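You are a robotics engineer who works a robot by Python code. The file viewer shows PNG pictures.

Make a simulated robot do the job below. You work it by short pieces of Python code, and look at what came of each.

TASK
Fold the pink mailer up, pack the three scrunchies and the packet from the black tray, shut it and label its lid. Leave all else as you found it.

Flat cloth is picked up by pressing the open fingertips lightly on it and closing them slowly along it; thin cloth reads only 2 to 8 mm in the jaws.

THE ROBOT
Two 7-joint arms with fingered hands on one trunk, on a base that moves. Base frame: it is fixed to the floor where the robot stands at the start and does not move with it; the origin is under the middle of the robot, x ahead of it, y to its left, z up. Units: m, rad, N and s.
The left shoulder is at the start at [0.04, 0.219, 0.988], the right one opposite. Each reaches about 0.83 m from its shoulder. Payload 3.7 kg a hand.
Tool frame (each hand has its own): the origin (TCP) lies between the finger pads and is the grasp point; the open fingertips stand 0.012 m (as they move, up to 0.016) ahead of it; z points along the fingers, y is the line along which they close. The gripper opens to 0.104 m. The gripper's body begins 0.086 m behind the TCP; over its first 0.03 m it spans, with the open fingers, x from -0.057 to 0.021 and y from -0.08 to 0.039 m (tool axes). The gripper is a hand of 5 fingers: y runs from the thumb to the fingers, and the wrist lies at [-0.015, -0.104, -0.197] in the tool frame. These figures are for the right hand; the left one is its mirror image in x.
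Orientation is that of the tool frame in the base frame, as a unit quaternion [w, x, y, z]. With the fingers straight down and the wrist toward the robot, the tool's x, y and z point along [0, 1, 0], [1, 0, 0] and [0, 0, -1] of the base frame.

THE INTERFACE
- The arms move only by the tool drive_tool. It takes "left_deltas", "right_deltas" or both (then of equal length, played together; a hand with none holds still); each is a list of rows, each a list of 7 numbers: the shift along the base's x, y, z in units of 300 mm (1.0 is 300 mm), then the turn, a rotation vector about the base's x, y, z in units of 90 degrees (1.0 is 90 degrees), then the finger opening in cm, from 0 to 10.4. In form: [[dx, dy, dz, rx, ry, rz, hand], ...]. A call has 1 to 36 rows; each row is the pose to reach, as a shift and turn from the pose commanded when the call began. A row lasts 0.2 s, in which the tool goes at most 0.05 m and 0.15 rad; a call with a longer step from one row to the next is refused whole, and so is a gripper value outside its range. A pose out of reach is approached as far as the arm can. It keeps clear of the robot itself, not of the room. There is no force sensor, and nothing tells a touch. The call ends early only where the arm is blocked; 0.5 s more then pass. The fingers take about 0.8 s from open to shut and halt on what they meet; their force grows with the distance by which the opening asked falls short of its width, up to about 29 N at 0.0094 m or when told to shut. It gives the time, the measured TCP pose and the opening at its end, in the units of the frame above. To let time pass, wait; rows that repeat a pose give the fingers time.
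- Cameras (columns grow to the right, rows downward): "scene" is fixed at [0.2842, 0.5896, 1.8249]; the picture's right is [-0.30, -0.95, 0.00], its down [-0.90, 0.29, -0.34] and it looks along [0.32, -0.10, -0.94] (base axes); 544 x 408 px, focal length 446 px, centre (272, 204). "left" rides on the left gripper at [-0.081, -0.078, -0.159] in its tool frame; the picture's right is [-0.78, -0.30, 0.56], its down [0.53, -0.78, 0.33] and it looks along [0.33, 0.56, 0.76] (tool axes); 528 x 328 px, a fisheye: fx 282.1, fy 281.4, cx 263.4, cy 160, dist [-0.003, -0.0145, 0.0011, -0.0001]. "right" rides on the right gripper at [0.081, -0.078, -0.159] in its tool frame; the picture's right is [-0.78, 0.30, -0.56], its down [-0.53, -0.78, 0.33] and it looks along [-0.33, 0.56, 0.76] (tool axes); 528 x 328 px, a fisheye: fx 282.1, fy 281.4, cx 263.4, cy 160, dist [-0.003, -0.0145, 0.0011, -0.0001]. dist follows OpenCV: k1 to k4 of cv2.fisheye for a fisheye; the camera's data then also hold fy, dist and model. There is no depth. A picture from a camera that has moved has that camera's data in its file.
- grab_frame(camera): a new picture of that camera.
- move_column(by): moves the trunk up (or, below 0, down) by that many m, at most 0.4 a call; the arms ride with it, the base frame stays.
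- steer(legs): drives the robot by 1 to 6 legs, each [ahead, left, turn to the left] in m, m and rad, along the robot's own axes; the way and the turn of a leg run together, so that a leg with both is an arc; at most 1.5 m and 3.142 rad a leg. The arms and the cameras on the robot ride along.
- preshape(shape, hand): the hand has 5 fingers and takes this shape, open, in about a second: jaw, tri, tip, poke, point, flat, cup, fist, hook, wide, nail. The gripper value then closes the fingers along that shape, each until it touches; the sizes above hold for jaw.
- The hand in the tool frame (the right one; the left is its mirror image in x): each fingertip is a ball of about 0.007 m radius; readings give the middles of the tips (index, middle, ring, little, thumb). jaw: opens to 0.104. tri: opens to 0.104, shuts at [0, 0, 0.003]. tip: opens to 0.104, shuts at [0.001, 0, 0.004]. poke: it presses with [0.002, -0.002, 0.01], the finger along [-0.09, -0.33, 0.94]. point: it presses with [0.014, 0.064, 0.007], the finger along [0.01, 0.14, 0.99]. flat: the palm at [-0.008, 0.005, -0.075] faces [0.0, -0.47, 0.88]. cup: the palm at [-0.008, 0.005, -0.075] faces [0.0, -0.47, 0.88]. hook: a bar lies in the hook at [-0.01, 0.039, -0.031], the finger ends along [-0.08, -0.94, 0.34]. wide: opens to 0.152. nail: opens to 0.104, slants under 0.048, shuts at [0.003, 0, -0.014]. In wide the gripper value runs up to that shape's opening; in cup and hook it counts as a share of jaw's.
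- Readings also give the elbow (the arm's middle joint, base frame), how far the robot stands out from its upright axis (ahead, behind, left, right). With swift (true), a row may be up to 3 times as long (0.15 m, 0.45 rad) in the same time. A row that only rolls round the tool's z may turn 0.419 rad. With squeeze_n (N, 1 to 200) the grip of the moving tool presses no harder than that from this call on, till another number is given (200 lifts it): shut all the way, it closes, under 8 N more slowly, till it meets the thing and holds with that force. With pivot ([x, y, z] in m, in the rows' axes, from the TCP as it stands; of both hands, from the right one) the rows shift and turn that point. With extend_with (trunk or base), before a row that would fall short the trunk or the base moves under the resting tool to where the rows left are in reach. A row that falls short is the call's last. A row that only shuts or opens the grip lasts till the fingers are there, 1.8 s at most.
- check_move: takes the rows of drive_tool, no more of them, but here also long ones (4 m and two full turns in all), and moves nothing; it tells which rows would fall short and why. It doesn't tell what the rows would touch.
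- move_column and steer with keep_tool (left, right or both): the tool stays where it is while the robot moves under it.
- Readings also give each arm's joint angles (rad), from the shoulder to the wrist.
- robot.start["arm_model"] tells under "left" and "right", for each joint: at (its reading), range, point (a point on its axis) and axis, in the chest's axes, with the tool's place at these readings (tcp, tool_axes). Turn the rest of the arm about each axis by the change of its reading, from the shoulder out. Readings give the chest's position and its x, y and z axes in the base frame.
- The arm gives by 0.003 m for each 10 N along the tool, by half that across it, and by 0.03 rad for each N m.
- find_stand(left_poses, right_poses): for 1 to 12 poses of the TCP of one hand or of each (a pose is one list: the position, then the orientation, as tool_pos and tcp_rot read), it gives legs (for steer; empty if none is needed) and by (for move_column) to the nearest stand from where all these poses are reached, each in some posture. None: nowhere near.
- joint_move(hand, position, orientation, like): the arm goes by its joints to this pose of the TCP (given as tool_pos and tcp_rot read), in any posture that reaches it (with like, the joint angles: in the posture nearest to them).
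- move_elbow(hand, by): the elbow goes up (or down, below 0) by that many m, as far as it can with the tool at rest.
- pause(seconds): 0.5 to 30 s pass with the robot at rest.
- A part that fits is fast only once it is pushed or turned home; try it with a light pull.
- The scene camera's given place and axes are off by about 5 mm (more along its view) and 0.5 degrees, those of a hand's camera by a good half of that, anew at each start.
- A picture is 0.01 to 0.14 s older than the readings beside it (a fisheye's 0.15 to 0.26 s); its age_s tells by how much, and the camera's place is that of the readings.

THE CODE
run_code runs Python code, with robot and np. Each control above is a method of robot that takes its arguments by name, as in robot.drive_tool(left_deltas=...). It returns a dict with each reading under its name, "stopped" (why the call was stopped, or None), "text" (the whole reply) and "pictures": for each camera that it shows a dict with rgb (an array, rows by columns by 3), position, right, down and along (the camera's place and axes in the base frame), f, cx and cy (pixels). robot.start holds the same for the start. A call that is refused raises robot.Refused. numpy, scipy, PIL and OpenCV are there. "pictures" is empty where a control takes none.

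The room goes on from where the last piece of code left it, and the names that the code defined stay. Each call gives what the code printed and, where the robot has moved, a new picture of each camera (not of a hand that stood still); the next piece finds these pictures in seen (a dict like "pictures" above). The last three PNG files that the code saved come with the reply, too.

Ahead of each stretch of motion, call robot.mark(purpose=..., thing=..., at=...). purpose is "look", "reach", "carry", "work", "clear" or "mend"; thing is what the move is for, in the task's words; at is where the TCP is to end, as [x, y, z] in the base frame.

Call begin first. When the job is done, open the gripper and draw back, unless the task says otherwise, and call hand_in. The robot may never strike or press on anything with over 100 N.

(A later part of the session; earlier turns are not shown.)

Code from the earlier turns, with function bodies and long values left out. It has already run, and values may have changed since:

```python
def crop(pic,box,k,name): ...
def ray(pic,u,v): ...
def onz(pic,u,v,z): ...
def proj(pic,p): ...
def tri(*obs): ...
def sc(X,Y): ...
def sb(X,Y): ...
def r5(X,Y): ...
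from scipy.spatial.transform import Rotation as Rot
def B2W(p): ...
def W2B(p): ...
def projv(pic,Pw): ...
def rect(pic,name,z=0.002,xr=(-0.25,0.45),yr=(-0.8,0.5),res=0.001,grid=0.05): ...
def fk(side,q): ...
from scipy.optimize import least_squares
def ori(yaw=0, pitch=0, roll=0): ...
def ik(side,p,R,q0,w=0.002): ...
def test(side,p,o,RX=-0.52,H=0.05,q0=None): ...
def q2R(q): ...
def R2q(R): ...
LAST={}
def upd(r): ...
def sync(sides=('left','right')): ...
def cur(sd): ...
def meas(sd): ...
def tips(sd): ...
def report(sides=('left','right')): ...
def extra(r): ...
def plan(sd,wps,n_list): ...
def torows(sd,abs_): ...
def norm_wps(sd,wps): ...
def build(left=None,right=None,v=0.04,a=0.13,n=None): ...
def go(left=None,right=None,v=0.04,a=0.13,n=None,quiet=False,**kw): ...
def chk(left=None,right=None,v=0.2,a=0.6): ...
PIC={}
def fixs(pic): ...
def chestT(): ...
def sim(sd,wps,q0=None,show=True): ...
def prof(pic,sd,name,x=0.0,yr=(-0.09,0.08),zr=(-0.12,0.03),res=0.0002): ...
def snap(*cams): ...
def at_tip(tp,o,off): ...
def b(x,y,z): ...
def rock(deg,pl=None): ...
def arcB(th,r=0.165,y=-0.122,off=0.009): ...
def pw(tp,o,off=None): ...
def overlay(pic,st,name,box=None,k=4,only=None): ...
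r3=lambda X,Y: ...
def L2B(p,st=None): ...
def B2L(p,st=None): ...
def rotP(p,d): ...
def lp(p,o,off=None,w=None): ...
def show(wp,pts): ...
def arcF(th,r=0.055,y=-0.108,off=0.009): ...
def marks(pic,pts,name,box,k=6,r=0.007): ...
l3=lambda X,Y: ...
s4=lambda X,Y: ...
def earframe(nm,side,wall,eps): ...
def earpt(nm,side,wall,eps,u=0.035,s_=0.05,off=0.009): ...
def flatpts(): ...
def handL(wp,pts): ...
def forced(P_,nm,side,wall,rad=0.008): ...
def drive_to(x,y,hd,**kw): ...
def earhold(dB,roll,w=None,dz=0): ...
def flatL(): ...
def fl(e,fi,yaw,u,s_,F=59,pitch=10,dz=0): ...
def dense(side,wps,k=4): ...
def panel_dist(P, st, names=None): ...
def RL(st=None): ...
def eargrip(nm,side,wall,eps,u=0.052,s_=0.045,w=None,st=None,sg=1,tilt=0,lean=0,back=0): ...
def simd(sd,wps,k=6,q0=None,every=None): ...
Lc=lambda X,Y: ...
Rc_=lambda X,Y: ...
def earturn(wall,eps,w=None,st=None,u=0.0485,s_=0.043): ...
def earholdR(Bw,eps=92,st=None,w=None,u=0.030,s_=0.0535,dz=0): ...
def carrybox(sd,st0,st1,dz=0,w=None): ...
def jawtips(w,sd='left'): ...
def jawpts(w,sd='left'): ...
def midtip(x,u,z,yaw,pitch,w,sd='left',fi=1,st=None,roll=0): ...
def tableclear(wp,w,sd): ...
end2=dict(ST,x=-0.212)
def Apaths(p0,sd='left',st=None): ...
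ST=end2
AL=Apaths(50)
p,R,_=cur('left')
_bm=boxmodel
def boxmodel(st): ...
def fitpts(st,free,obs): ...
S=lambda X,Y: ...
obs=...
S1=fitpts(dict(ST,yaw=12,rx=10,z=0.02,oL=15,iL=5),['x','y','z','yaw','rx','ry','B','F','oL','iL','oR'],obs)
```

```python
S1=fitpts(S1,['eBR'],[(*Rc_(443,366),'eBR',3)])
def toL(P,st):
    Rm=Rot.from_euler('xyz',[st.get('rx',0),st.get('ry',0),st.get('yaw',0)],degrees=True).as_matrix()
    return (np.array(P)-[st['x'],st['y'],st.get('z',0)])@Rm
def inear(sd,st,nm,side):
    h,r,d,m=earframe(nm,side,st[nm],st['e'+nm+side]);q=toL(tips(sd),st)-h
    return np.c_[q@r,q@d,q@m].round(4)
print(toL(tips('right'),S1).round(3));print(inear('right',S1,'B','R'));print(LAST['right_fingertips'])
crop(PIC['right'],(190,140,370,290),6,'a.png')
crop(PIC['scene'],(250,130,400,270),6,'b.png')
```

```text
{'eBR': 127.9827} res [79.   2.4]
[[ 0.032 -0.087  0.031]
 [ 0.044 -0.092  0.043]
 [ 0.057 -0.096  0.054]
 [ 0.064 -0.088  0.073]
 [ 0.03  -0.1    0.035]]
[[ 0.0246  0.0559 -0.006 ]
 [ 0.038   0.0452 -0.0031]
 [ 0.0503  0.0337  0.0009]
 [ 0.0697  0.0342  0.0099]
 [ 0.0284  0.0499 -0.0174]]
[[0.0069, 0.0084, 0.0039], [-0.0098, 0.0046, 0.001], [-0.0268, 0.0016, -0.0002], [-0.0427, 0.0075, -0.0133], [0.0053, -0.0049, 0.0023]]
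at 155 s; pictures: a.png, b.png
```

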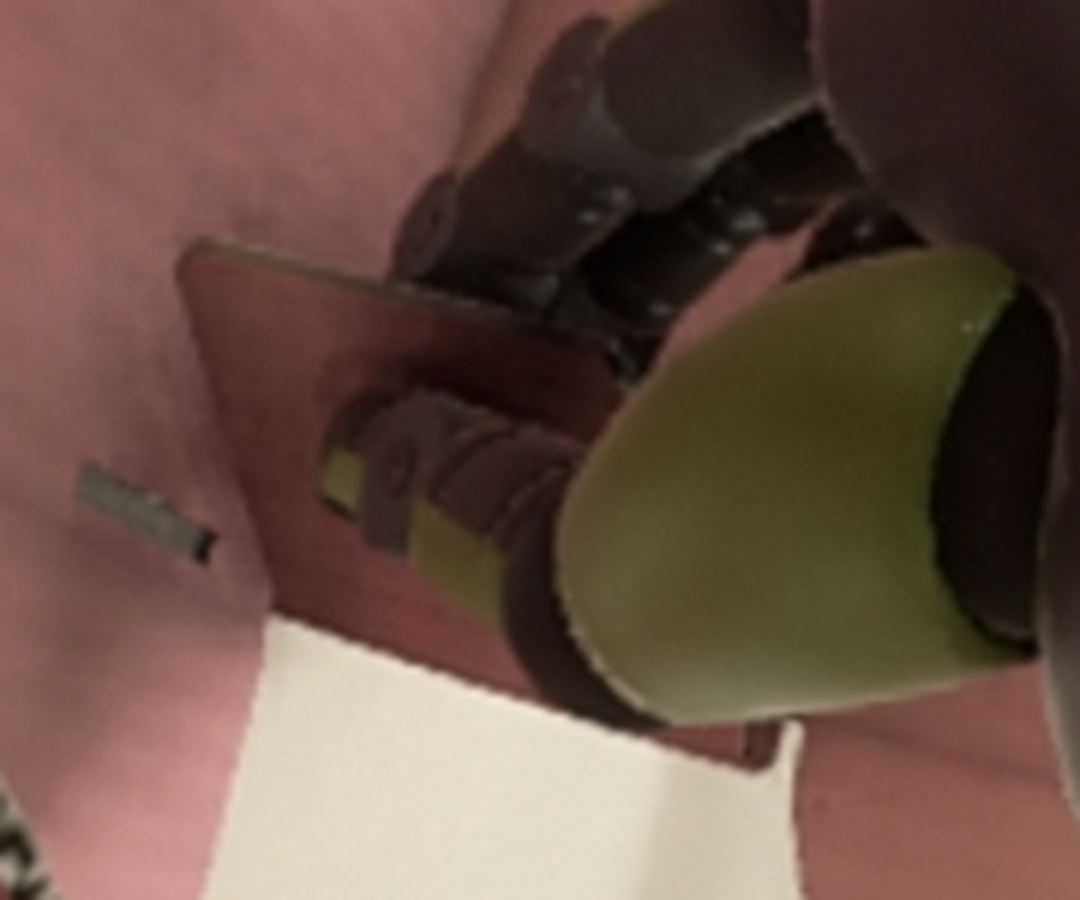

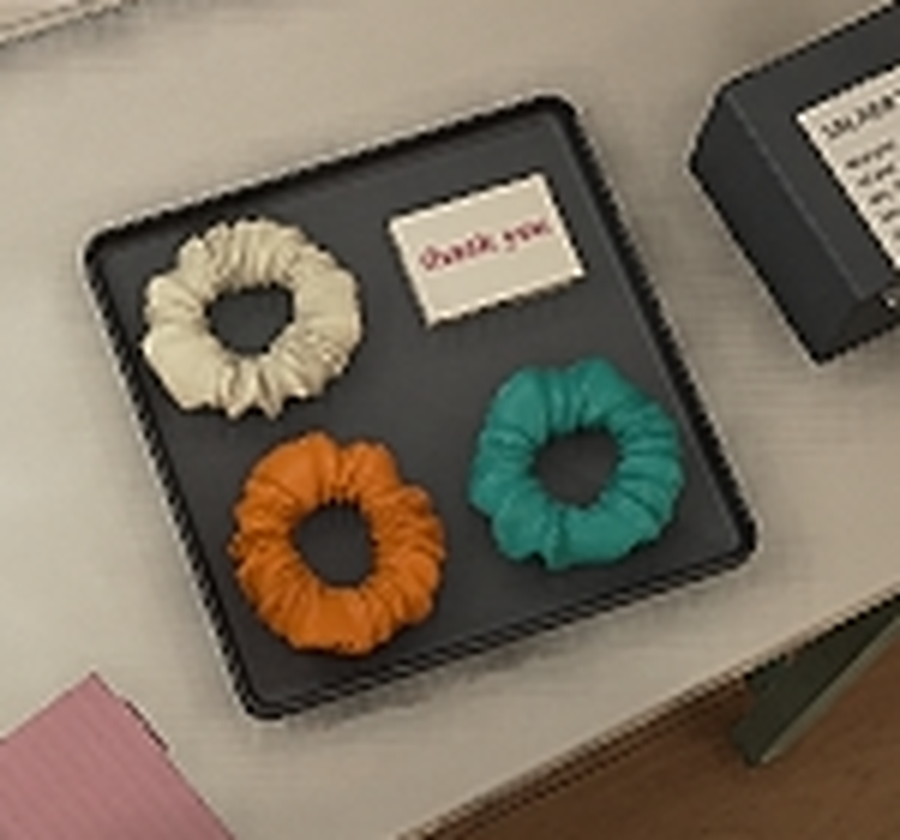

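```python
ST=dict(S1,z=0,rx=0,ry=0,oL=0,iL=0,oR=0,eBR=116,eBL=64,B=81.5,y=0.011)
def backgrip(side,Bw,eps,plane,u=0.045,s_=0.055,w=None,back=0,st=None,P=None):
    st=ST if st is None else st;sy=1 if side=='L' else -1
    h,r,d,m=earframe('B',side,Bw,eps);R=ori(-sy*(180-plane),0,sy*(44-(92.3-Bw)))
    P=np.array([-0.004*sy,-0.001,0.003]) if P is None else P
    return (L2B(h+r*u+d*s_-R@P-R[:,2]*back,st),RL(st)@R,w)
preB=backgrip('L',81.5,64,72,w=5,back=0.065)
out=[AL[3],AL[2],(AL[1][0]+[-0.003,0.012,0],AL[1][1],6),(AL[0][0]+[0,0.012,0.02],AL[0][1],6),(preB[0]+[-0.02,0.06,0.01],ori(-80,12,20),5.5),preB]
simd('left',out+[backgrip('L',81.5,64,72),backgrip('L',92.5,93,76)])
print(handL(backgrip('L',81.5,64,72),jawtips(0)).round(3))
robot.mark(purpose='mend',thing='back-left ear of the pink mailer',at=list(map(float,B2W(preB[0]))))
r=go(left=out,v=[0.02,0.02,0.03,0.04,0.04,0.035])
snap('scene','left','right')
overlay(PIC['scene'],ST,'a.png',(20,190,320,408),4);overlay(PIC['left'],ST,'b.png',None,2);overlay(PIC['right'],ST,'c.png',None,2)
```

```text
left [-0.276  0.271 -0.01 ] [-0.19  0.62  0.15  1.53  2.19 -1.34 -1.69] e 0.0 elb [-0.63  0.42  0.09] wr [-0.34  0.48  0.04]
left [-0.278  0.299 -0.038] [-0.14  0.63  0.15  1.36  2.21 -1.43 -1.79] e 0.0 elb [-0.62  0.42  0.09] wr [-0.35  0.51  0.01]
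left [-0.297  0.36  -0.04 ] [-0.13  0.7   0.2   1.19  2.26 -1.59 -1.86] e 0.0 elb [-0.61  0.44  0.1 ] wr [-0.37  0.57  0.01]
left [-0.307  0.354  0.04 ] [-0.3   0.88  0.32  1.61  2.23 -1.44 -1.56] e 0.0 elb [-0.64  0.48  0.15] wr [-0.36  0.55  0.13]
left [-0.284  0.218  0.122] [ 0.01  1.08  0.01  2.34  1.58 -1.08 -0.89] e 0.0 elb [-0.58  0.52  0.2 ] wr [-0.35  0.35  0.29]
left [-0.264  0.158  0.112] [ 0.33  0.88 -0.37  2.41  1.19 -1.22 -0.9 ] e 0.0 elb [-0.51  0.48  0.16] wr [-0.35  0.27  0.29]
left [-0.229  0.155  0.058] [ 0.3   0.81 -0.46  2.22  1.12 -1.13 -1.05] e 0.0 elb [-0.52  0.46  0.13] wr [-0.31  0.27  0.23]
left [-0.238  0.126  0.049] [ 0.13  0.71 -0.5   2.34  0.73 -1.   -0.99] e 0.0 elb [-0.55  0.44  0.1 ] wr [-0.36  0.23  0.2 ]
[[0.03  0.134 0.051]
 [0.044 0.129 0.06 ]
 [0.055 0.125 0.073]
 [0.06  0.121 0.091]
 [0.039 0.147 0.055]]
>> left joints allow a turn about the tool's z of: [3.84, -0.349]
t 159.3 stopped None
left p [-0.2629  0.1597  0.1136] err [0.0013 0.0013 0.0017] rot err [ 0.1 -0.3 -0.3] w 0.0498 q [ 0.39  0.94 -0.46  2.4   1.2  -1.16 -0.87] elbow [-0.51  0.49  0.17]
at 159 s; pictures: scene, left, a.png, b.png, c.png
```

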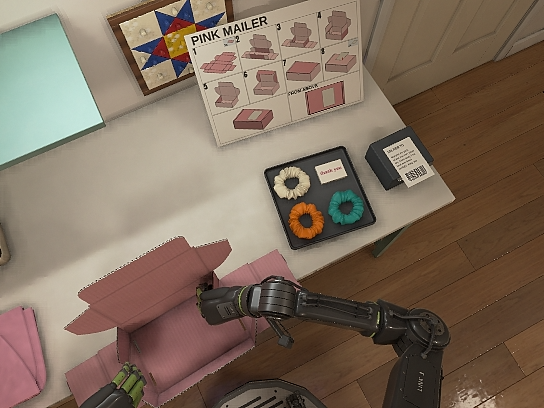

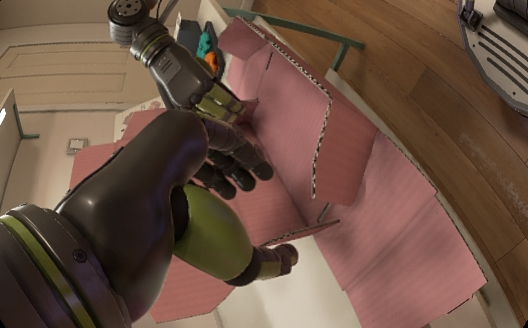

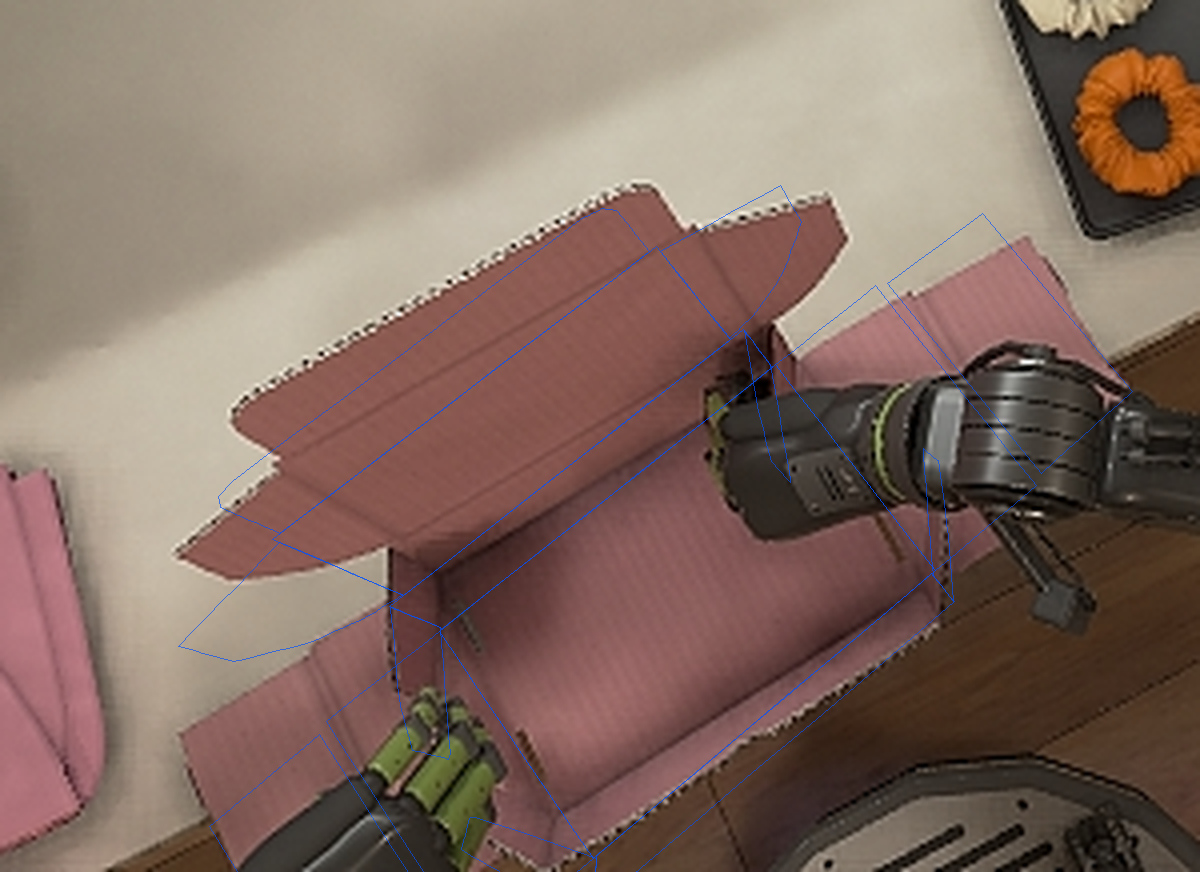

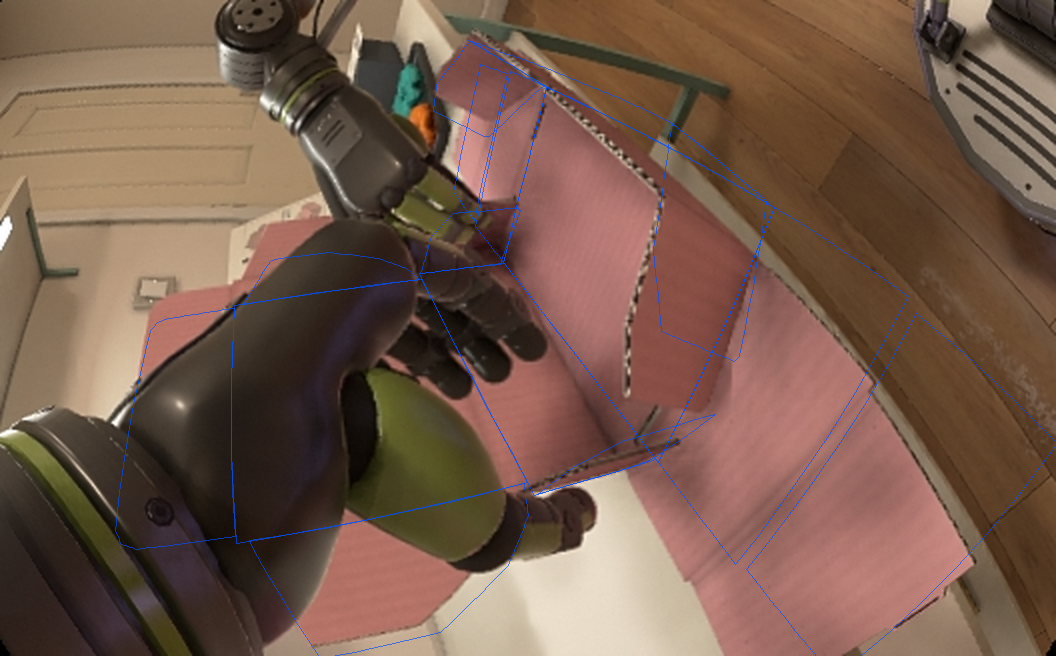

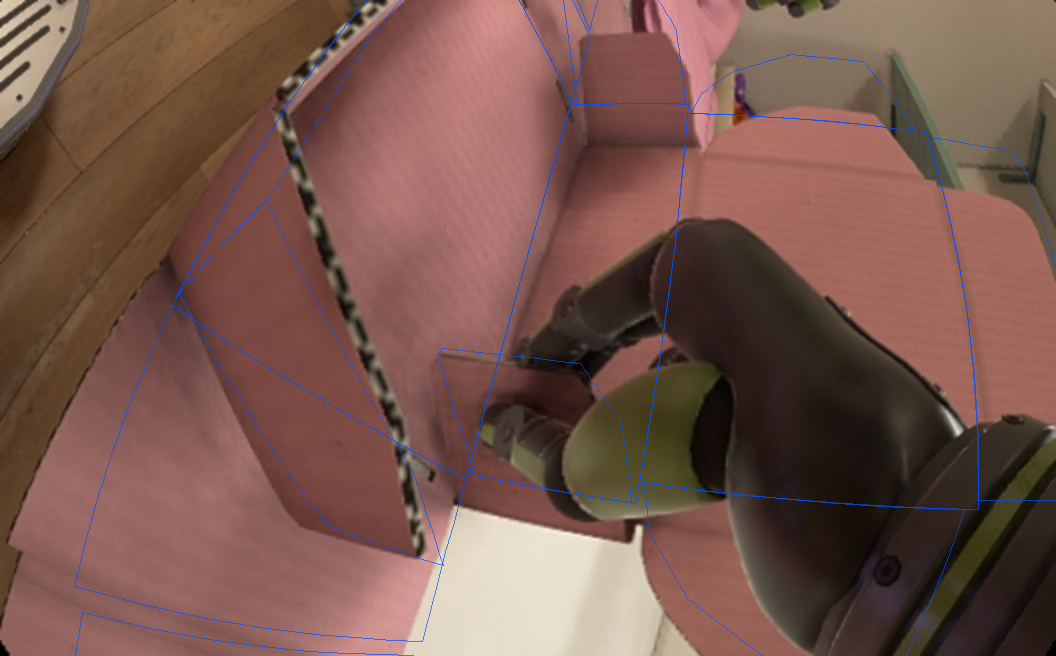

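```python
obs=[(*S(180,736),'iL',2),(*S(1028,237),'iR',2),(*S(388,548),'B',2),(*S(775,322),'B',3),(*S(175,552),'dL',4),(*S(830,196),'dR',4),(*S(940,622),'F',3),(*S(396,690),'eBL',3),
(*Lc(975,563),'iL',3),(*Lc(662,192),'F',2),(*Lc(626,396),'eFL',3),(*Lc(679,441),'eBL',3),(*Lc(686,580),'oL',2),(*Lc(874,382),'oL',3),(*Lc(472,33),'F',3),
(*Rc_(586,146),'base',2),(*Rc_(454,506),'base',1),(*Rc_(280,100),'F',3),(*Rc_(584,36),'eBL',2),(*Rc_(665,33),'eBL',3)]
ST=fitpts(dict(ST,yaw=4,x=-0.22),['x','y','yaw','B','F','eBL','eFL','oL','iL'],obs)
overlay(PIC['scene'],ST,'a.png',(20,190,320,408),4);overlay(PIC['left'],ST,'b.png',None,2)
pr=toL(tips('right'),ST);print(pr.round(3));pp=(pr[0]+pr[4])/2;print('eBR',90+np.degrees(np.arctan2(pp[1]+0.117,0.0765+pp[2]*0.15-pp[0])))
```

```text
{'x': -0.2249, 'y': 0.0098, 'yaw': 4.6242, 'B': 81.0642, 'F': 71.3173, 'eBL': 71.2131, 'eFL': 63.5851, 'oL': 1.9856, 'iL': 5.2815} res [  1.    1.   -0.3   1.    0.8   0.8  -0.5   0.9   1.2   2.8  -1.2  -1.7   1.2   1.3   3.8   0.8  -0.6  -0.5   0.9   2.2   0.1  -0.1 -46.8   8.3
   0.8   0.2  -0.8   1.3   1.7  -0.1  -3.   -1.3  -3.3  -2.6  -0.6   0.9  -2.2   0.3  -1.5   0.8]
[[ 0.035 -0.088  0.037]
 [ 0.047 -0.093  0.051]
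 [ 0.061 -0.095  0.059]
 [ 0.067 -0.09   0.078]
 [ 0.033 -0.1    0.039]]
eBR 115.683759531773
at 159 s; pictures: a.png, b.png
```

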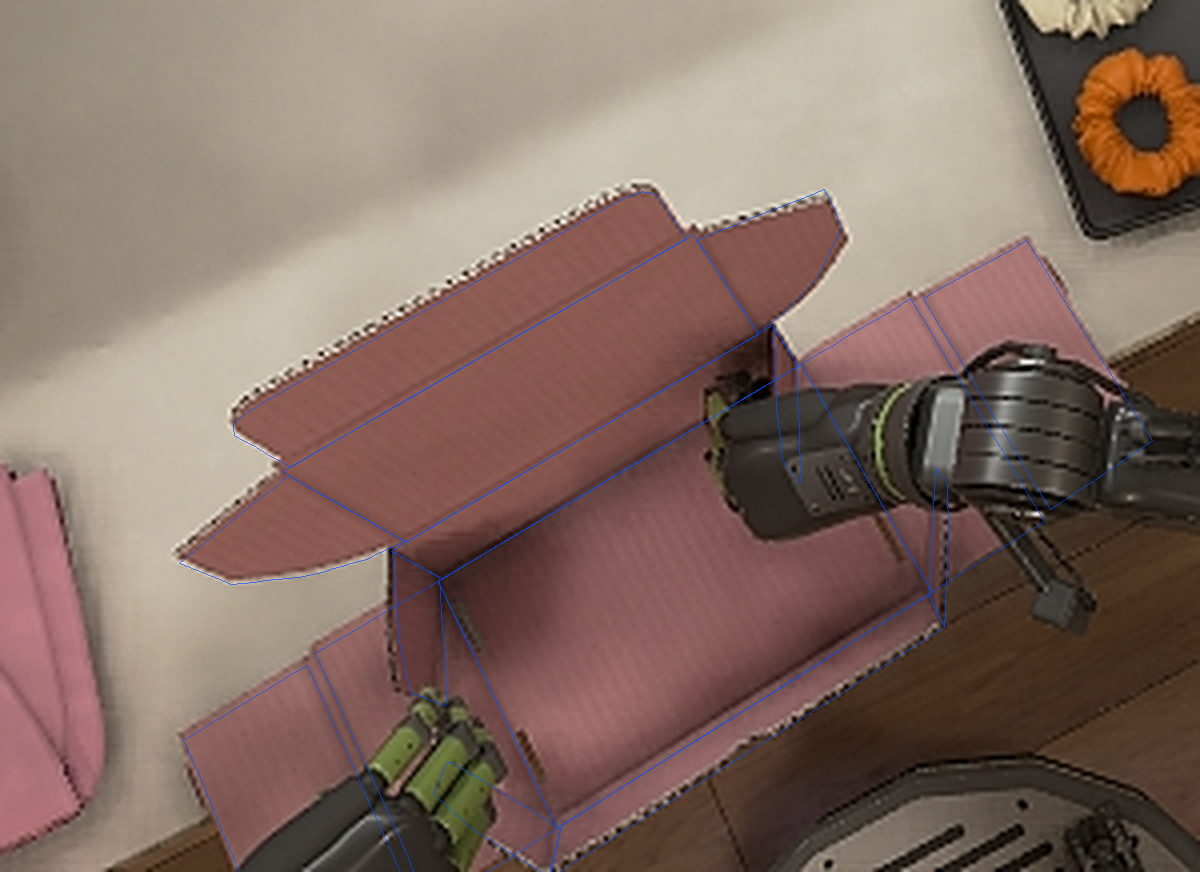

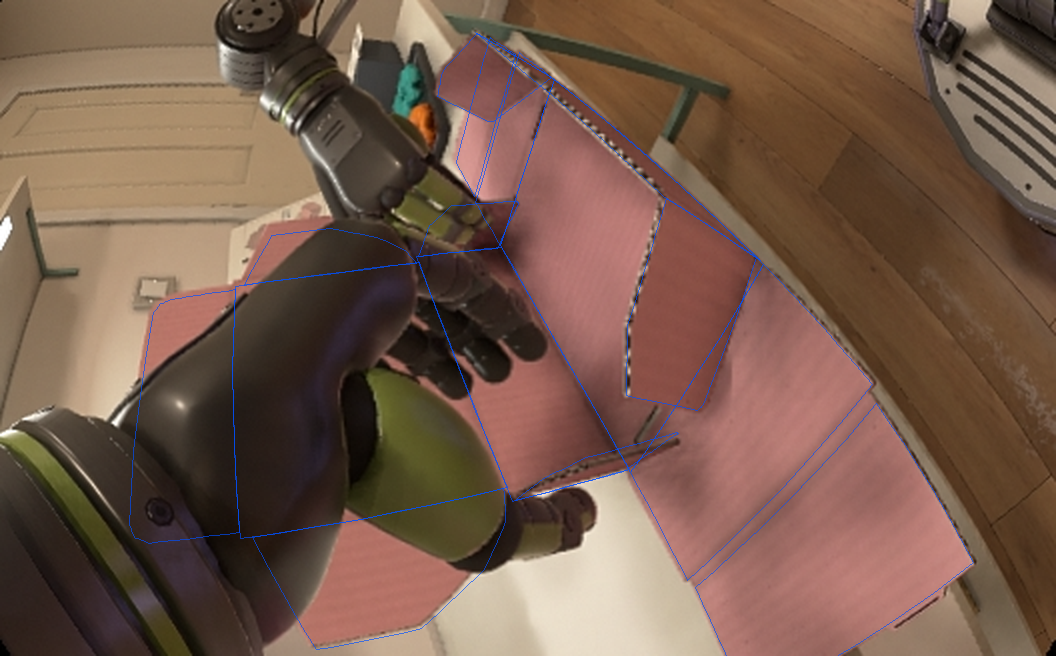

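```python
ST.update(eBL=69,eBR=116,oL=0,iL=3)
g1=backgrip('L',81,69,70,w=4.2,back=0.035);g2=backgrip('L',81,69,70,w=3);g3=backgrip('L',81,69,70,w=0)
for w in dense('left',[cur('left'),g1,g2],3):
    P,Rd=jawpts(4);print(panel_dist(handL(w,P),ST,['eBL','eFL','B','dL']))
r=go(left=[g1,g2,g3],v=0.02,n=[3,2,1])
snap('scene','left','right')
overlay(PIC['scene'],ST,'a.png',(20,190,320,408),4);overlay(PIC['left'],ST,'b.png',None,2)
print(inear('left',ST,'B','L'),LAST['left_fingertips']);print(inear('right',ST,'B','R'))
```

```text
{'eFL': (0.036, 0), 'B': (0.096, 14), 'eBL': (0.053, 28), 'dL': (0.089, 21)}
{'eFL': (0.041, 0), 'B': (0.081, 14), 'eBL': (0.039, 28), 'dL': (0.076, 21)}
{'eFL': (0.049, 1), 'B': (0.066, 14), 'eBL': (0.031, 28), 'dL': (0.062, 21)}
{'eFL': (0.052, 1), 'B': (0.057, 14), 'eBL': (0.027, 28), 'dL': (0.055, 21)}
{'eFL': (0.054, 5), 'B': (0.048, 14), 'eBL': (0.026, 28), 'dL': (0.048, 21)}
{'eFL': (0.052, 5), 'B': (0.041, 14), 'eBL': (0.027, 28), 'dL': (0.041, 21)}
>> left joints allow a turn about the tool's z of: [3.665, -1.745]
t 162.3 stopped None
left p [-0.2028  0.1481  0.0569] err [-0.0011  0.0009 -0.0013] rot err [ 0.3 -0.2 -0.1] w 0.0 q [ 0.49  0.8  -0.59  2.05  1.33 -1.13 -1.28] elbow [-0.48  0.46  0.15]
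[[ 0.0409  0.0557  0.0034]
 [ 0.0524  0.0444  0.0061]
 [ 0.0664  0.0317  0.0059]
 [ 0.0853  0.03    0.0044]
 [ 0.0466  0.0527 -0.0067]] [[-0.0055, 0.0032, 0.005], [0.0106, 0.0055, 0.0037], [0.0294, 0.0047, 0.0015], [0.0431, 0.0021, -0.0115], [0.0003, -0.0071, 0.0033]]
[[ 0.0293  0.0549  0.0057]
 [ 0.044   0.0436  0.0068]
 [ 0.0548  0.0301  0.0076]
 [ 0.075   0.0309  0.015 ]
 [ 0.0311  0.0502 -0.0059]]
at 163 s; pictures: scene, left, a.png, b.png
```

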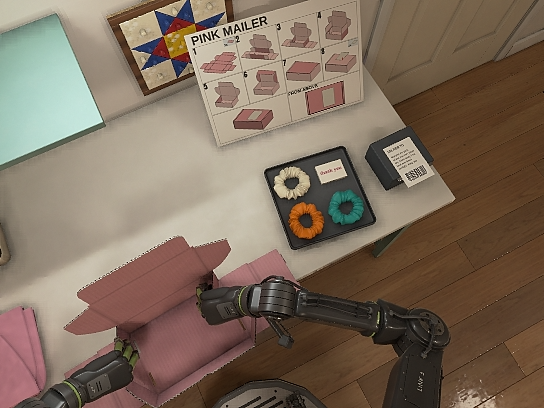

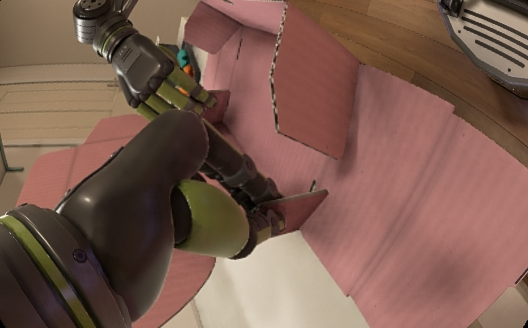

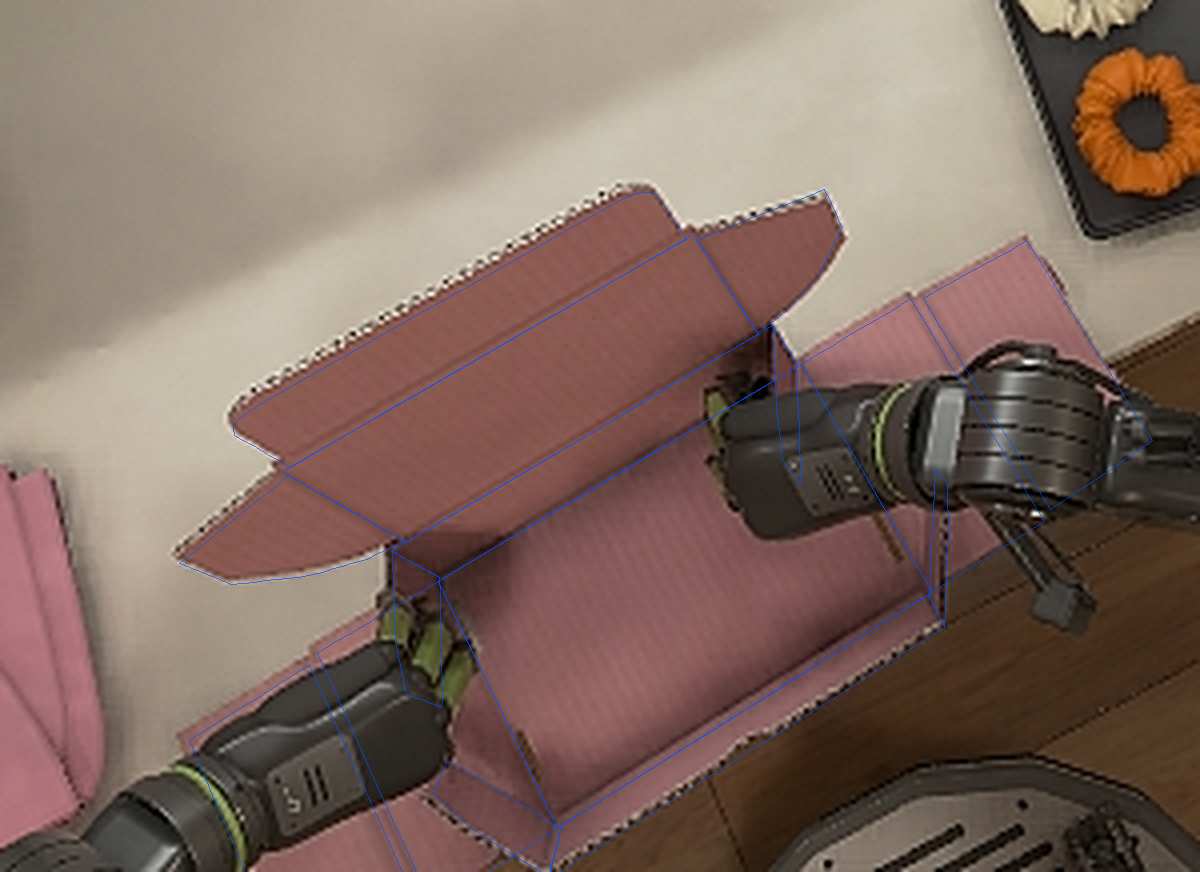

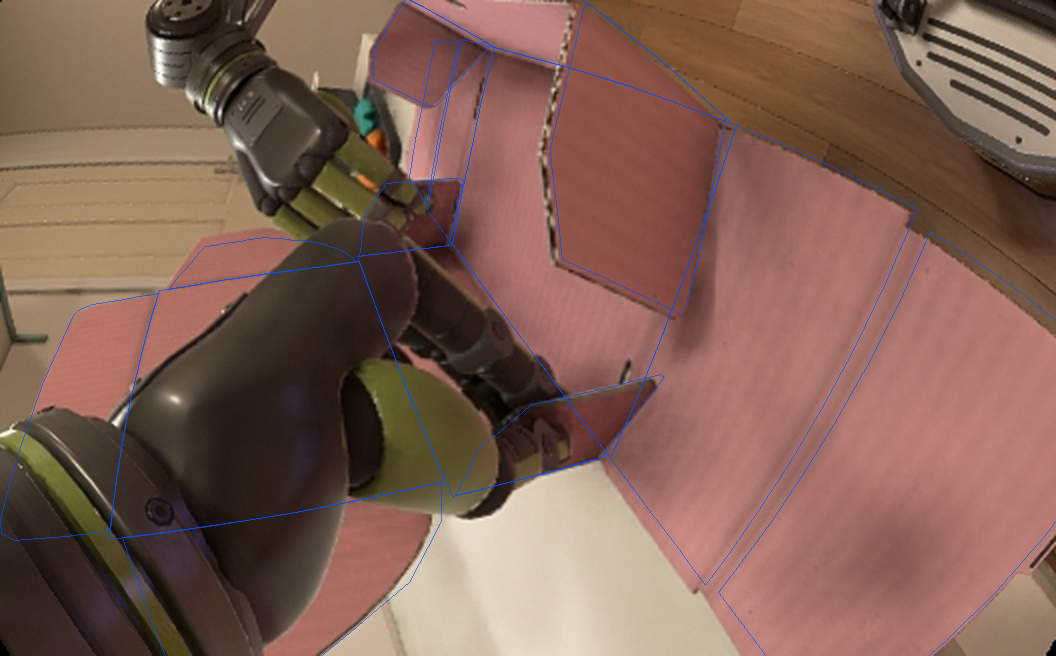

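```python
def pinchpt(sd):
    ft=np.array(LAST[sd+'_fingertips']);return (ft[0]+ft[4])/2
PLb=pinchpt('left');PRb=pinchpt('right');print(PLb,PRb)
Rr=RL().T@cur('right')[1];planeR=np.degrees(np.arctan2(Rr[1,1],Rr[0,1]));print(planeR)
def bgR(Bw,eps,st=None,dz=0,w=None,plane=None):
    st=ST if st is None else st
    h,r,d,m=earframe('B','R',Bw,eps);R=ori(180-(planeR if plane is None else plane)-(0),0,-(44-(92.3-Bw)))
    R=ori(planeR if plane is None else plane,0,-(44-(92.3-Bw)))
    return (L2B(h+r*0.030+d*0.0525-R@PRb+[0,0,dz],st),RL(st)@R,w)
def bgL(Bw,eps,plane,st=None,w=None,back=0): return backgrip('L',Bw,eps,plane,u=0.0437,s_=0.054,w=w,back=back,st=st,P=PLb)
print(bgR(81,116)[0],cur('right')[0],meas('right')[0],np.degrees(Rot.from_matrix(bgR(81,116)[1]@cur('right')[1].T).magnitude()))
print(bgL(81,69,70)[0],cur('left')[0])
```

```text
[-0.0026 -0.002   0.0042] [0.0064 0.0021 0.003 ]
87.73730556119219
[-0.179  -0.0831  0.044 ] [-0.1784 -0.082   0.0442] [-0.1791 -0.0831  0.0442] 0.027130020257558916
[-0.203   0.1465  0.0569] [-0.2018  0.1473  0.0582]
at 163 s; pictures: none, as the robot has not moved
```

```python
T1=dict(ST,x=-0.2235,y=0.011,yaw=7.8);T2=dict(ST,x=-0.222,y=0.012,yaw=11)
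robot.mark(purpose='work',thing='back-left ear of the pink mailer',at=list(map(float,B2W(bgL(89,93,86,T2)[0]))))
r=go(left=[bgL(85,81,78,T1),bgL(89,93,86,T2)],right=[bgR(85,116,T1),bgR(89,116,T2)],v=0.008,a=0.08)
ST=dict(T2,B=89,eBL=93)
snap('scene','left','right')
overlay(PIC['scene'],ST,'a.png',(20,190,320,408),4);overlay(PIC['left'],ST,'b.png',None,2);overlay(PIC['right'],ST,'c.png',None,2)
print(inear('left',ST,'B','L'));print(inear('right',ST,'B','R'))
```

```text
>> left joints allow a turn about the tool's z of: [4.189, -1.222]
>> right joints allow a turn about the tool's z of: [1.571, -3.84]
t 164.4 stopped None
left p [-0.2213  0.1289  0.0506] err [0.0001 0.0024 0.0001] rot err [ 0.4  0.  -0. ] w 0.0 q [ 0.25  0.69 -0.6   2.32  0.59 -1.09 -0.74] elbow [-0.52  0.43  0.1 ]
right p [-0.1723 -0.0768  0.0392] err [-0.0007 -0.0006  0.0009] rot err [-0.   0.1 -0.2] w 0.0021 q [ 0.55  0.8  -0.82  2.04  1.04 -0.85 -1.08] elbow [-0.46 -0.42  0.16]
[[ 0.0409  0.0569  0.0049]
 [ 0.0537  0.0452  0.0056]
 [ 0.0674  0.0342  0.0063]
 [ 0.0859  0.0304  0.0049]
 [ 0.0457  0.0534 -0.0065]]
[[ 0.0299  0.0554  0.0051]
 [ 0.0447  0.0442  0.0061]
 [ 0.0555  0.0307  0.007 ]
 [ 0.0757  0.0315  0.0145]
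 [ 0.0319  0.0507 -0.0065]]
at 164 s; pictures: scene, right, left, a.png, b.png, c.png
```

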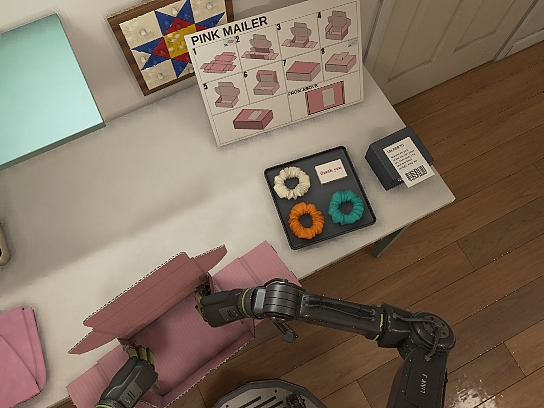

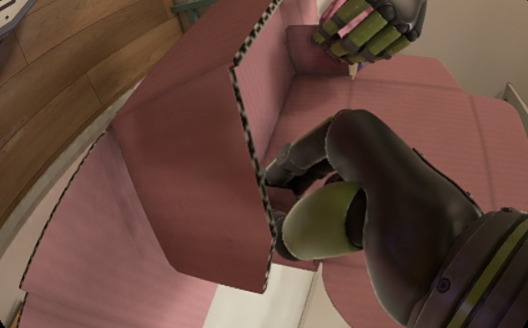

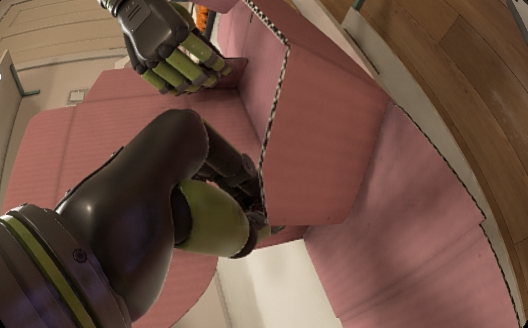

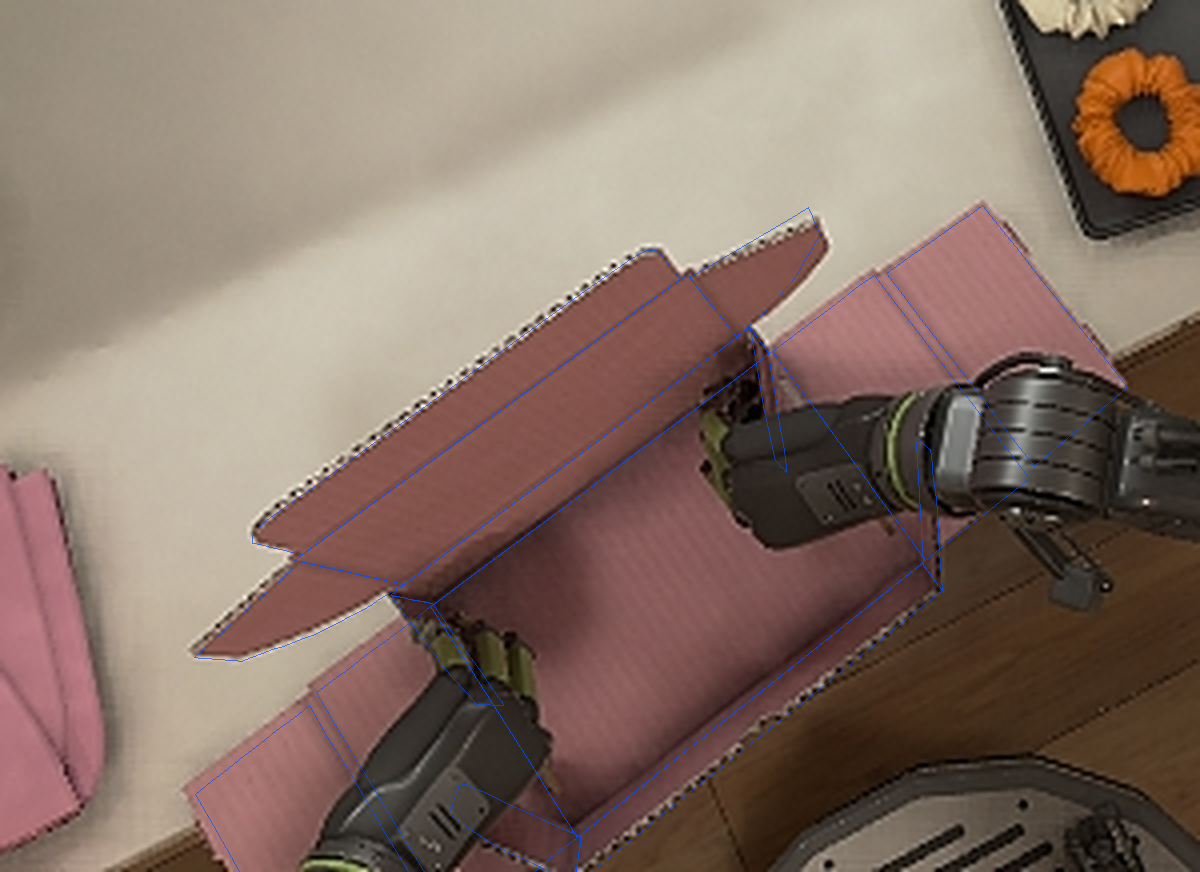

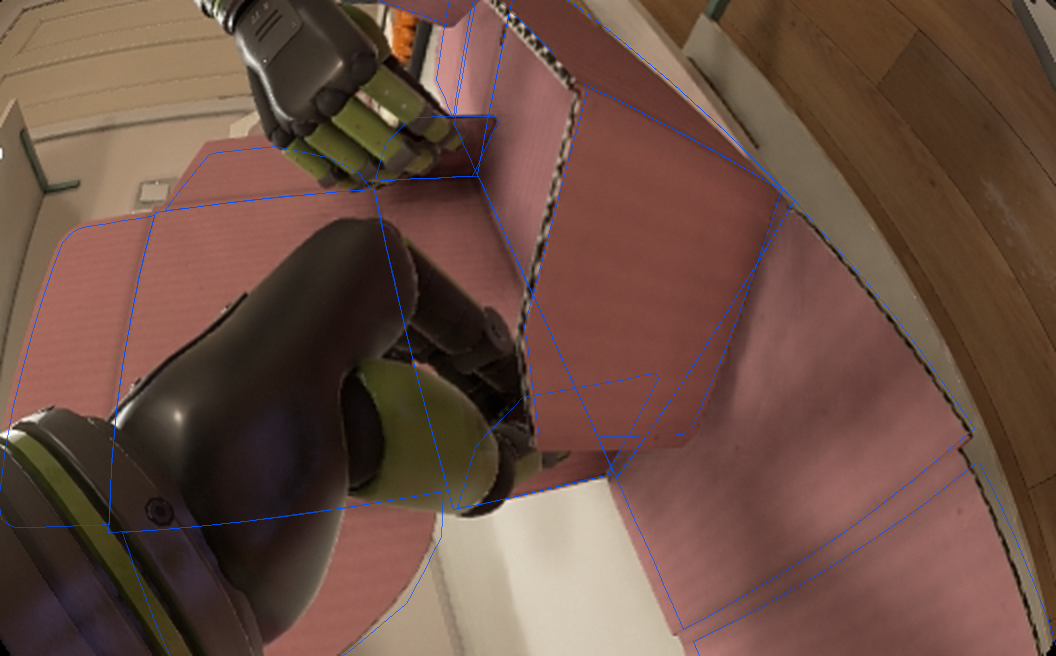

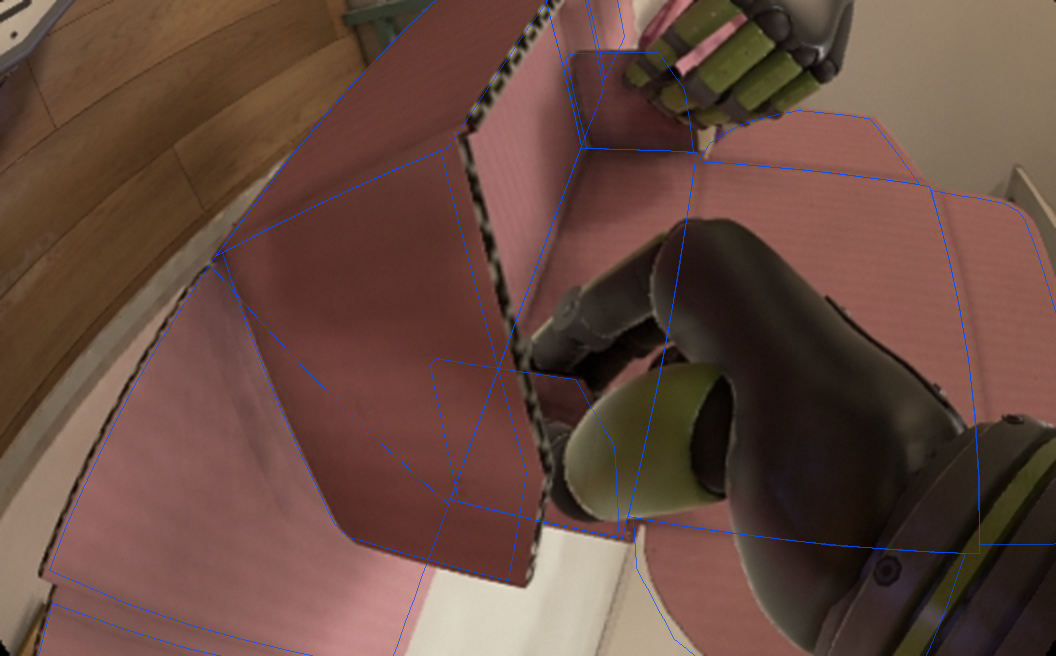

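```python
ST.update(F=74,eFL=62,eFR=57)
def thumbat(x,u,z,yaw,pitch,w,sd='left',roll=0,st=None): return midtip(x,u,z,yaw,pitch,w,sd=sd,fi=4,roll=roll,st=st)
relL=[bgL(92.3,95,88,w=3.5),bgL(92.3,95,88,w=4.5,back=0.03)]
p,R,_=relL[-1]
relL+=[(p+RL()@[-0.012,0.05,0.03],RL()@ori(-90,12,28),6),midtip(-0.01,-0.16,0.07,-84,38,8,roll=8),midtip(-0.005,-0.185,-0.01,-82,52,8),midtip(0.0,-0.165,-0.055,-82,53,8),midtip(0.003,-0.125,-0.057,-82,53,8)]
curl=[midtip(0.003,-0.122,-0.02,-82,53,8),midtip(0.004,-0.113,0.025,-84,53,7.5),midtip(0.005,-0.098,0.058,-86,54,7),midtip(0.006,-0.072,0.074,-88,55,6.5),midtip(0.006,-0.052,0.067,-88,55,6),midtip(0.006,-0.040,0.049,-88,55,5.5)]
S2=dict(ST,B=92.3,eBL=95)
for w,ww in zip(dense('left',relL,2),np.repeat([x[2] for x in relL[1:]],2)):
    P,Rd=jawpts(ww);print(tableclear(w,ww,'left'),panel_dist(handL(w,P),S2,['eFL','dL','iL','F']))
for w in curl: print(tableclear(w,w[2],'left'),handL(w,jawtips(w[2]))[[1,4]].round(3).tolist())
simd('left',relL+curl)
chk(left=relL+curl,v=0.05,a=0.2)
```

```text
(np.float64(0.046), 0, np.float64(0.162), 28) {'F': (0.058, 6), 'eFL': (0.019, 31), 'dL': (0.052, 21), 'iL': (0.082, 28)}
(np.float64(0.059), 0, np.float64(0.169), 28) {'F': (0.058, 5), 'eFL': (0.016, 30), 'dL': (0.061, 21), 'iL': (0.089, 28)}
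(np.float64(0.08), 28, np.float64(0.148), 28) {'F': (0.072, 4), 'eFL': (0.037, 28), 'dL': (0.057, 21), 'iL': (0.082, 28)}
(np.float64(0.095), 28, np.float64(0.138), 28) {'F': (0.081, 1), 'eFL': (0.038, 0), 'dL': (0.057, 21), 'iL': (0.089, 28)}
(np.float64(0.077), 28, np.float64(0.093), 28) {'F': (0.107, 0), 'eFL': (0.046, 0), 'dL': (0.07, 21), 'iL': (0.045, 28)}
(np.float64(0.084), 28, np.float64(0.083), 21) {'F': (0.174, 0), 'eFL': (0.127, 0), 'dL': (0.143, 15), 'iL': (0.063, 0)}
(np.float64(0.054), 14, np.float64(0.061), 21) {'F': (0.182, 0), 'eFL': (0.139, 0), 'dL': (0.171, 14), 'iL': (0.03, 0)}
(np.float64(0.034), 21, np.float64(0.059), 21) {'F': (0.194, 0), 'eFL': (0.156, 0), 'dL': (0.202, 14), 'iL': (0.033, 0)}
(np.float64(0.03), 21, np.float64(0.057), 22) {'F': (0.188, 0), 'eFL': (0.153, 0), 'dL': (0.207, 15), 'iL': (0.038, 2)}
(np.float64(0.025), 21, np.float64(0.057), 25) {'F': (0.185, 0), 'eFL': (0.153, 0), 'dL': (0.212, 17), 'iL': (0.044, 4)}
(np.float64(0.02), 21, np.float64(0.053), 25) {'F': (0.168, 0), 'eFL': (0.137, 0), 'dL': (0.197, 18), 'iL': (0.029, 4)}
(np.float64(0.015), 21, np.float64(0.049), 25) {'F': (0.152, 0), 'eFL': (0.122, 1), 'dL': (0.184, 18), 'iL': (0.024, 4)}
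(np.float64(0.014), 21, np.float64(0.046), 25) [[0.003, 0.242, -0.02], [-0.016, 0.298, -0.095]]
(np.float64(0.032), 14, np.float64(0.052), 26) [[0.004, 0.233, 0.025], [-0.013, 0.286, -0.046]]
(np.float64(0.055), 28, np.float64(0.062), 33) [[0.005, 0.218, 0.058], [-0.01, 0.268, -0.01]]
(np.float64(0.048), 28, np.float64(0.063), 34) [[0.006, 0.192, 0.074], [-0.007, 0.238, 0.009]]
(np.float64(0.043), 28, np.float64(0.057), 34) [[0.006, 0.172, 0.067], [-0.007, 0.215, 0.006]]
(np.float64(0.04), 28, np.float64(0.048), 34) [[0.006, 0.16, 0.049], [-0.006, 0.2, -0.007]]
left [-0.224  0.124  0.047] [ 0.18  0.66 -0.6   2.34  0.46 -1.05 -0.72] e 0.0 elb [-0.54  0.42  0.1 ] wr [-0.36  0.21  0.2 ]
left [-0.244  0.121  0.069] [ 0.18  0.66 -0.59  2.44  0.44 -1.14 -0.68] e 0.0 elb [-0.54  0.42  0.1 ] wr [-0.39  0.2   0.22]
left [-0.265  0.168  0.099] [ 0.14  0.97 -0.3   2.39  1.2  -0.97 -0.77] e 0.0 elb [-0.55  0.49  0.17] wr [-0.36  0.3   0.26]
left [-0.304  0.32   0.043] [-0.34  0.83  0.32  1.75  2.18 -1.34 -1.64] e 0.0 elb [-0.65  0.47  0.14] wr [-0.36  0.52  0.14]
left [-0.306  0.337 -0.045] [-0.13  0.67  0.16  1.2   2.27 -1.61 -1.89] e 0.0 elb [-0.61  0.44  0.1 ] wr [-0.36  0.55 -0.01]
left [-0.297  0.317 -0.09 ] [-0.02  0.6   0.07  1.    2.21 -1.64 -2.02] e 0.0 elb [-0.59  0.42  0.09] wr [-0.35  0.53 -0.05]
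left [-0.286  0.279 -0.092] [-0.04  0.54  0.05  1.1   2.18 -1.55 -1.98] e 0.0 elb [-0.59  0.4   0.08] wr [-0.34  0.49 -0.06]
left [-0.286  0.276 -0.055] [-0.11  0.58  0.09  1.28  2.21 -1.49 -1.87] e 0.0 elb [-0.61  0.41  0.08] wr [-0.34  0.49 -0.02]
left [-0.282  0.266 -0.008] [-0.13  0.62  0.11  1.45  2.23 -1.44 -1.73] e 0.0 elb [-0.61  0.42  0.09] wr [-0.33  0.48  0.03]
left [-0.276  0.251  0.026] [-0.11  0.64  0.1   1.55  2.24 -1.41 -1.64] e 0.0 elb [-0.61  0.43  0.09] wr [-0.32  0.47  0.06]
left [-0.269  0.224  0.044] [-0.07  0.62  0.06  1.61  2.23 -1.38 -1.58] e 0.0 elb [-0.6   0.42  0.09] wr [-0.3   0.44  0.07]
left [-0.265  0.203  0.039] [-0.05  0.59  0.02  1.62  2.2  -1.34 -1.58] e 0.0 elb [-0.59  0.41  0.08] wr [-0.3   0.42  0.07]
left [-0.262  0.19   0.023] [-0.04  0.55 -0.01  1.59  2.17 -1.33 -1.61] e 0.0 elb [-0.59  0.4   0.08] wr [-0.3   0.41  0.05]
every row is in reach
left fingertips at the last pose, as now bent (base frame): [[0.33, 0.919, 0.783], [0.345, 0.927, 0.784], [0.36, 0.936, 0.785], [0.37, 0.952, 0.791], [0.332, 0.928, 0.775]]
at 164 s; pictures: scene
```

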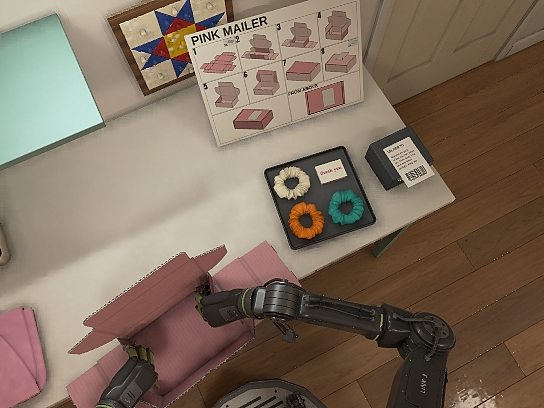

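```python
robot.mark(purpose='work',thing='pink mailer, held down by its back-right ear',at=list(map(float,B2W(bgR(92.3,116,dz=-0.0065)[0]))))
r=go(left=[bgL(92.3,95.5,88),None],right=[bgR(92.3,116),bgR(92.3,116,dz=-0.007)],v=0.004,quiet=True)
report()
robot.mark(purpose='reach',thing='left side flap of the pink mailer',at=list(map(float,B2W(relL[-1][0]))))
r=go(left=relL,v=[0.02,0.02,0.04,0.045,0.04,0.03,0.025])
ST.update(B=92.3,eBL=95)
snap('scene','left','right')
overlay(PIC['scene'],ST,'a.png',(20,190,320,408),4);overlay(PIC['left'],ST,'b.png',None,2);overlay(PIC['right'],ST,'c.png',None,2)
report(('right',));print(inear('right',ST,'B','R'))
```

```text
>> left joints allow a turn about the tool's z of: [4.014, -1.047]
>> right joints allow a turn about the tool's z of: [1.396, -3.84]
t 165.6 stopped None
left p [-0.2245  0.1264  0.0478] err [-0.0011  0.0027  0.0005] rot err [ 0.1 -0.1 -0.2] w 0.0 q [ 0.19  0.66 -0.61  2.34  0.46 -1.06 -0.72] elbow [-0.53  0.42  0.1 ]
right p [-0.1748 -0.0749  0.0371] err [-0.0011  0.0017  0.0084] rot err [ 0.2 -0.5 -0.2] w 0.0022 q [ 0.49  0.82 -0.81  2.06  0.98 -0.77 -1.09] elbow [-0.47 -0.42  0.15]
>> left joints allow a turn about the tool's z of: [1.396, -1.92]
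t 170.5 stopped None
left p [-0.2859  0.2804 -0.0939] err [ 0.0005  0.0017 -0.0018] rot err [ 0.1 -0.2 -0.1] w 0.0768 q [-0.04  0.61 -0.06  1.11  2.3  -1.49 -2.02] elbow [-0.59  0.42  0.08]
t 170.5 stopped None
right p [-0.1749 -0.0751  0.037 ] err [-0.0012  0.0015  0.0083] rot err [ 0.3 -0.6 -0.2] w 0.0025 q [ 0.49  0.82 -0.81  2.07  0.98 -0.77 -1.09] elbow [-0.47 -0.42  0.15]
[[ 0.0303  0.0563  0.0071]
 [ 0.0434  0.0467  0.0068]
 [ 0.0562  0.0319  0.0088]
 [ 0.0765  0.0329  0.0162]
 [ 0.0325  0.0516 -0.0055]]
at 171 s; pictures: scene, right, left, a.png, b.png, c.png
```

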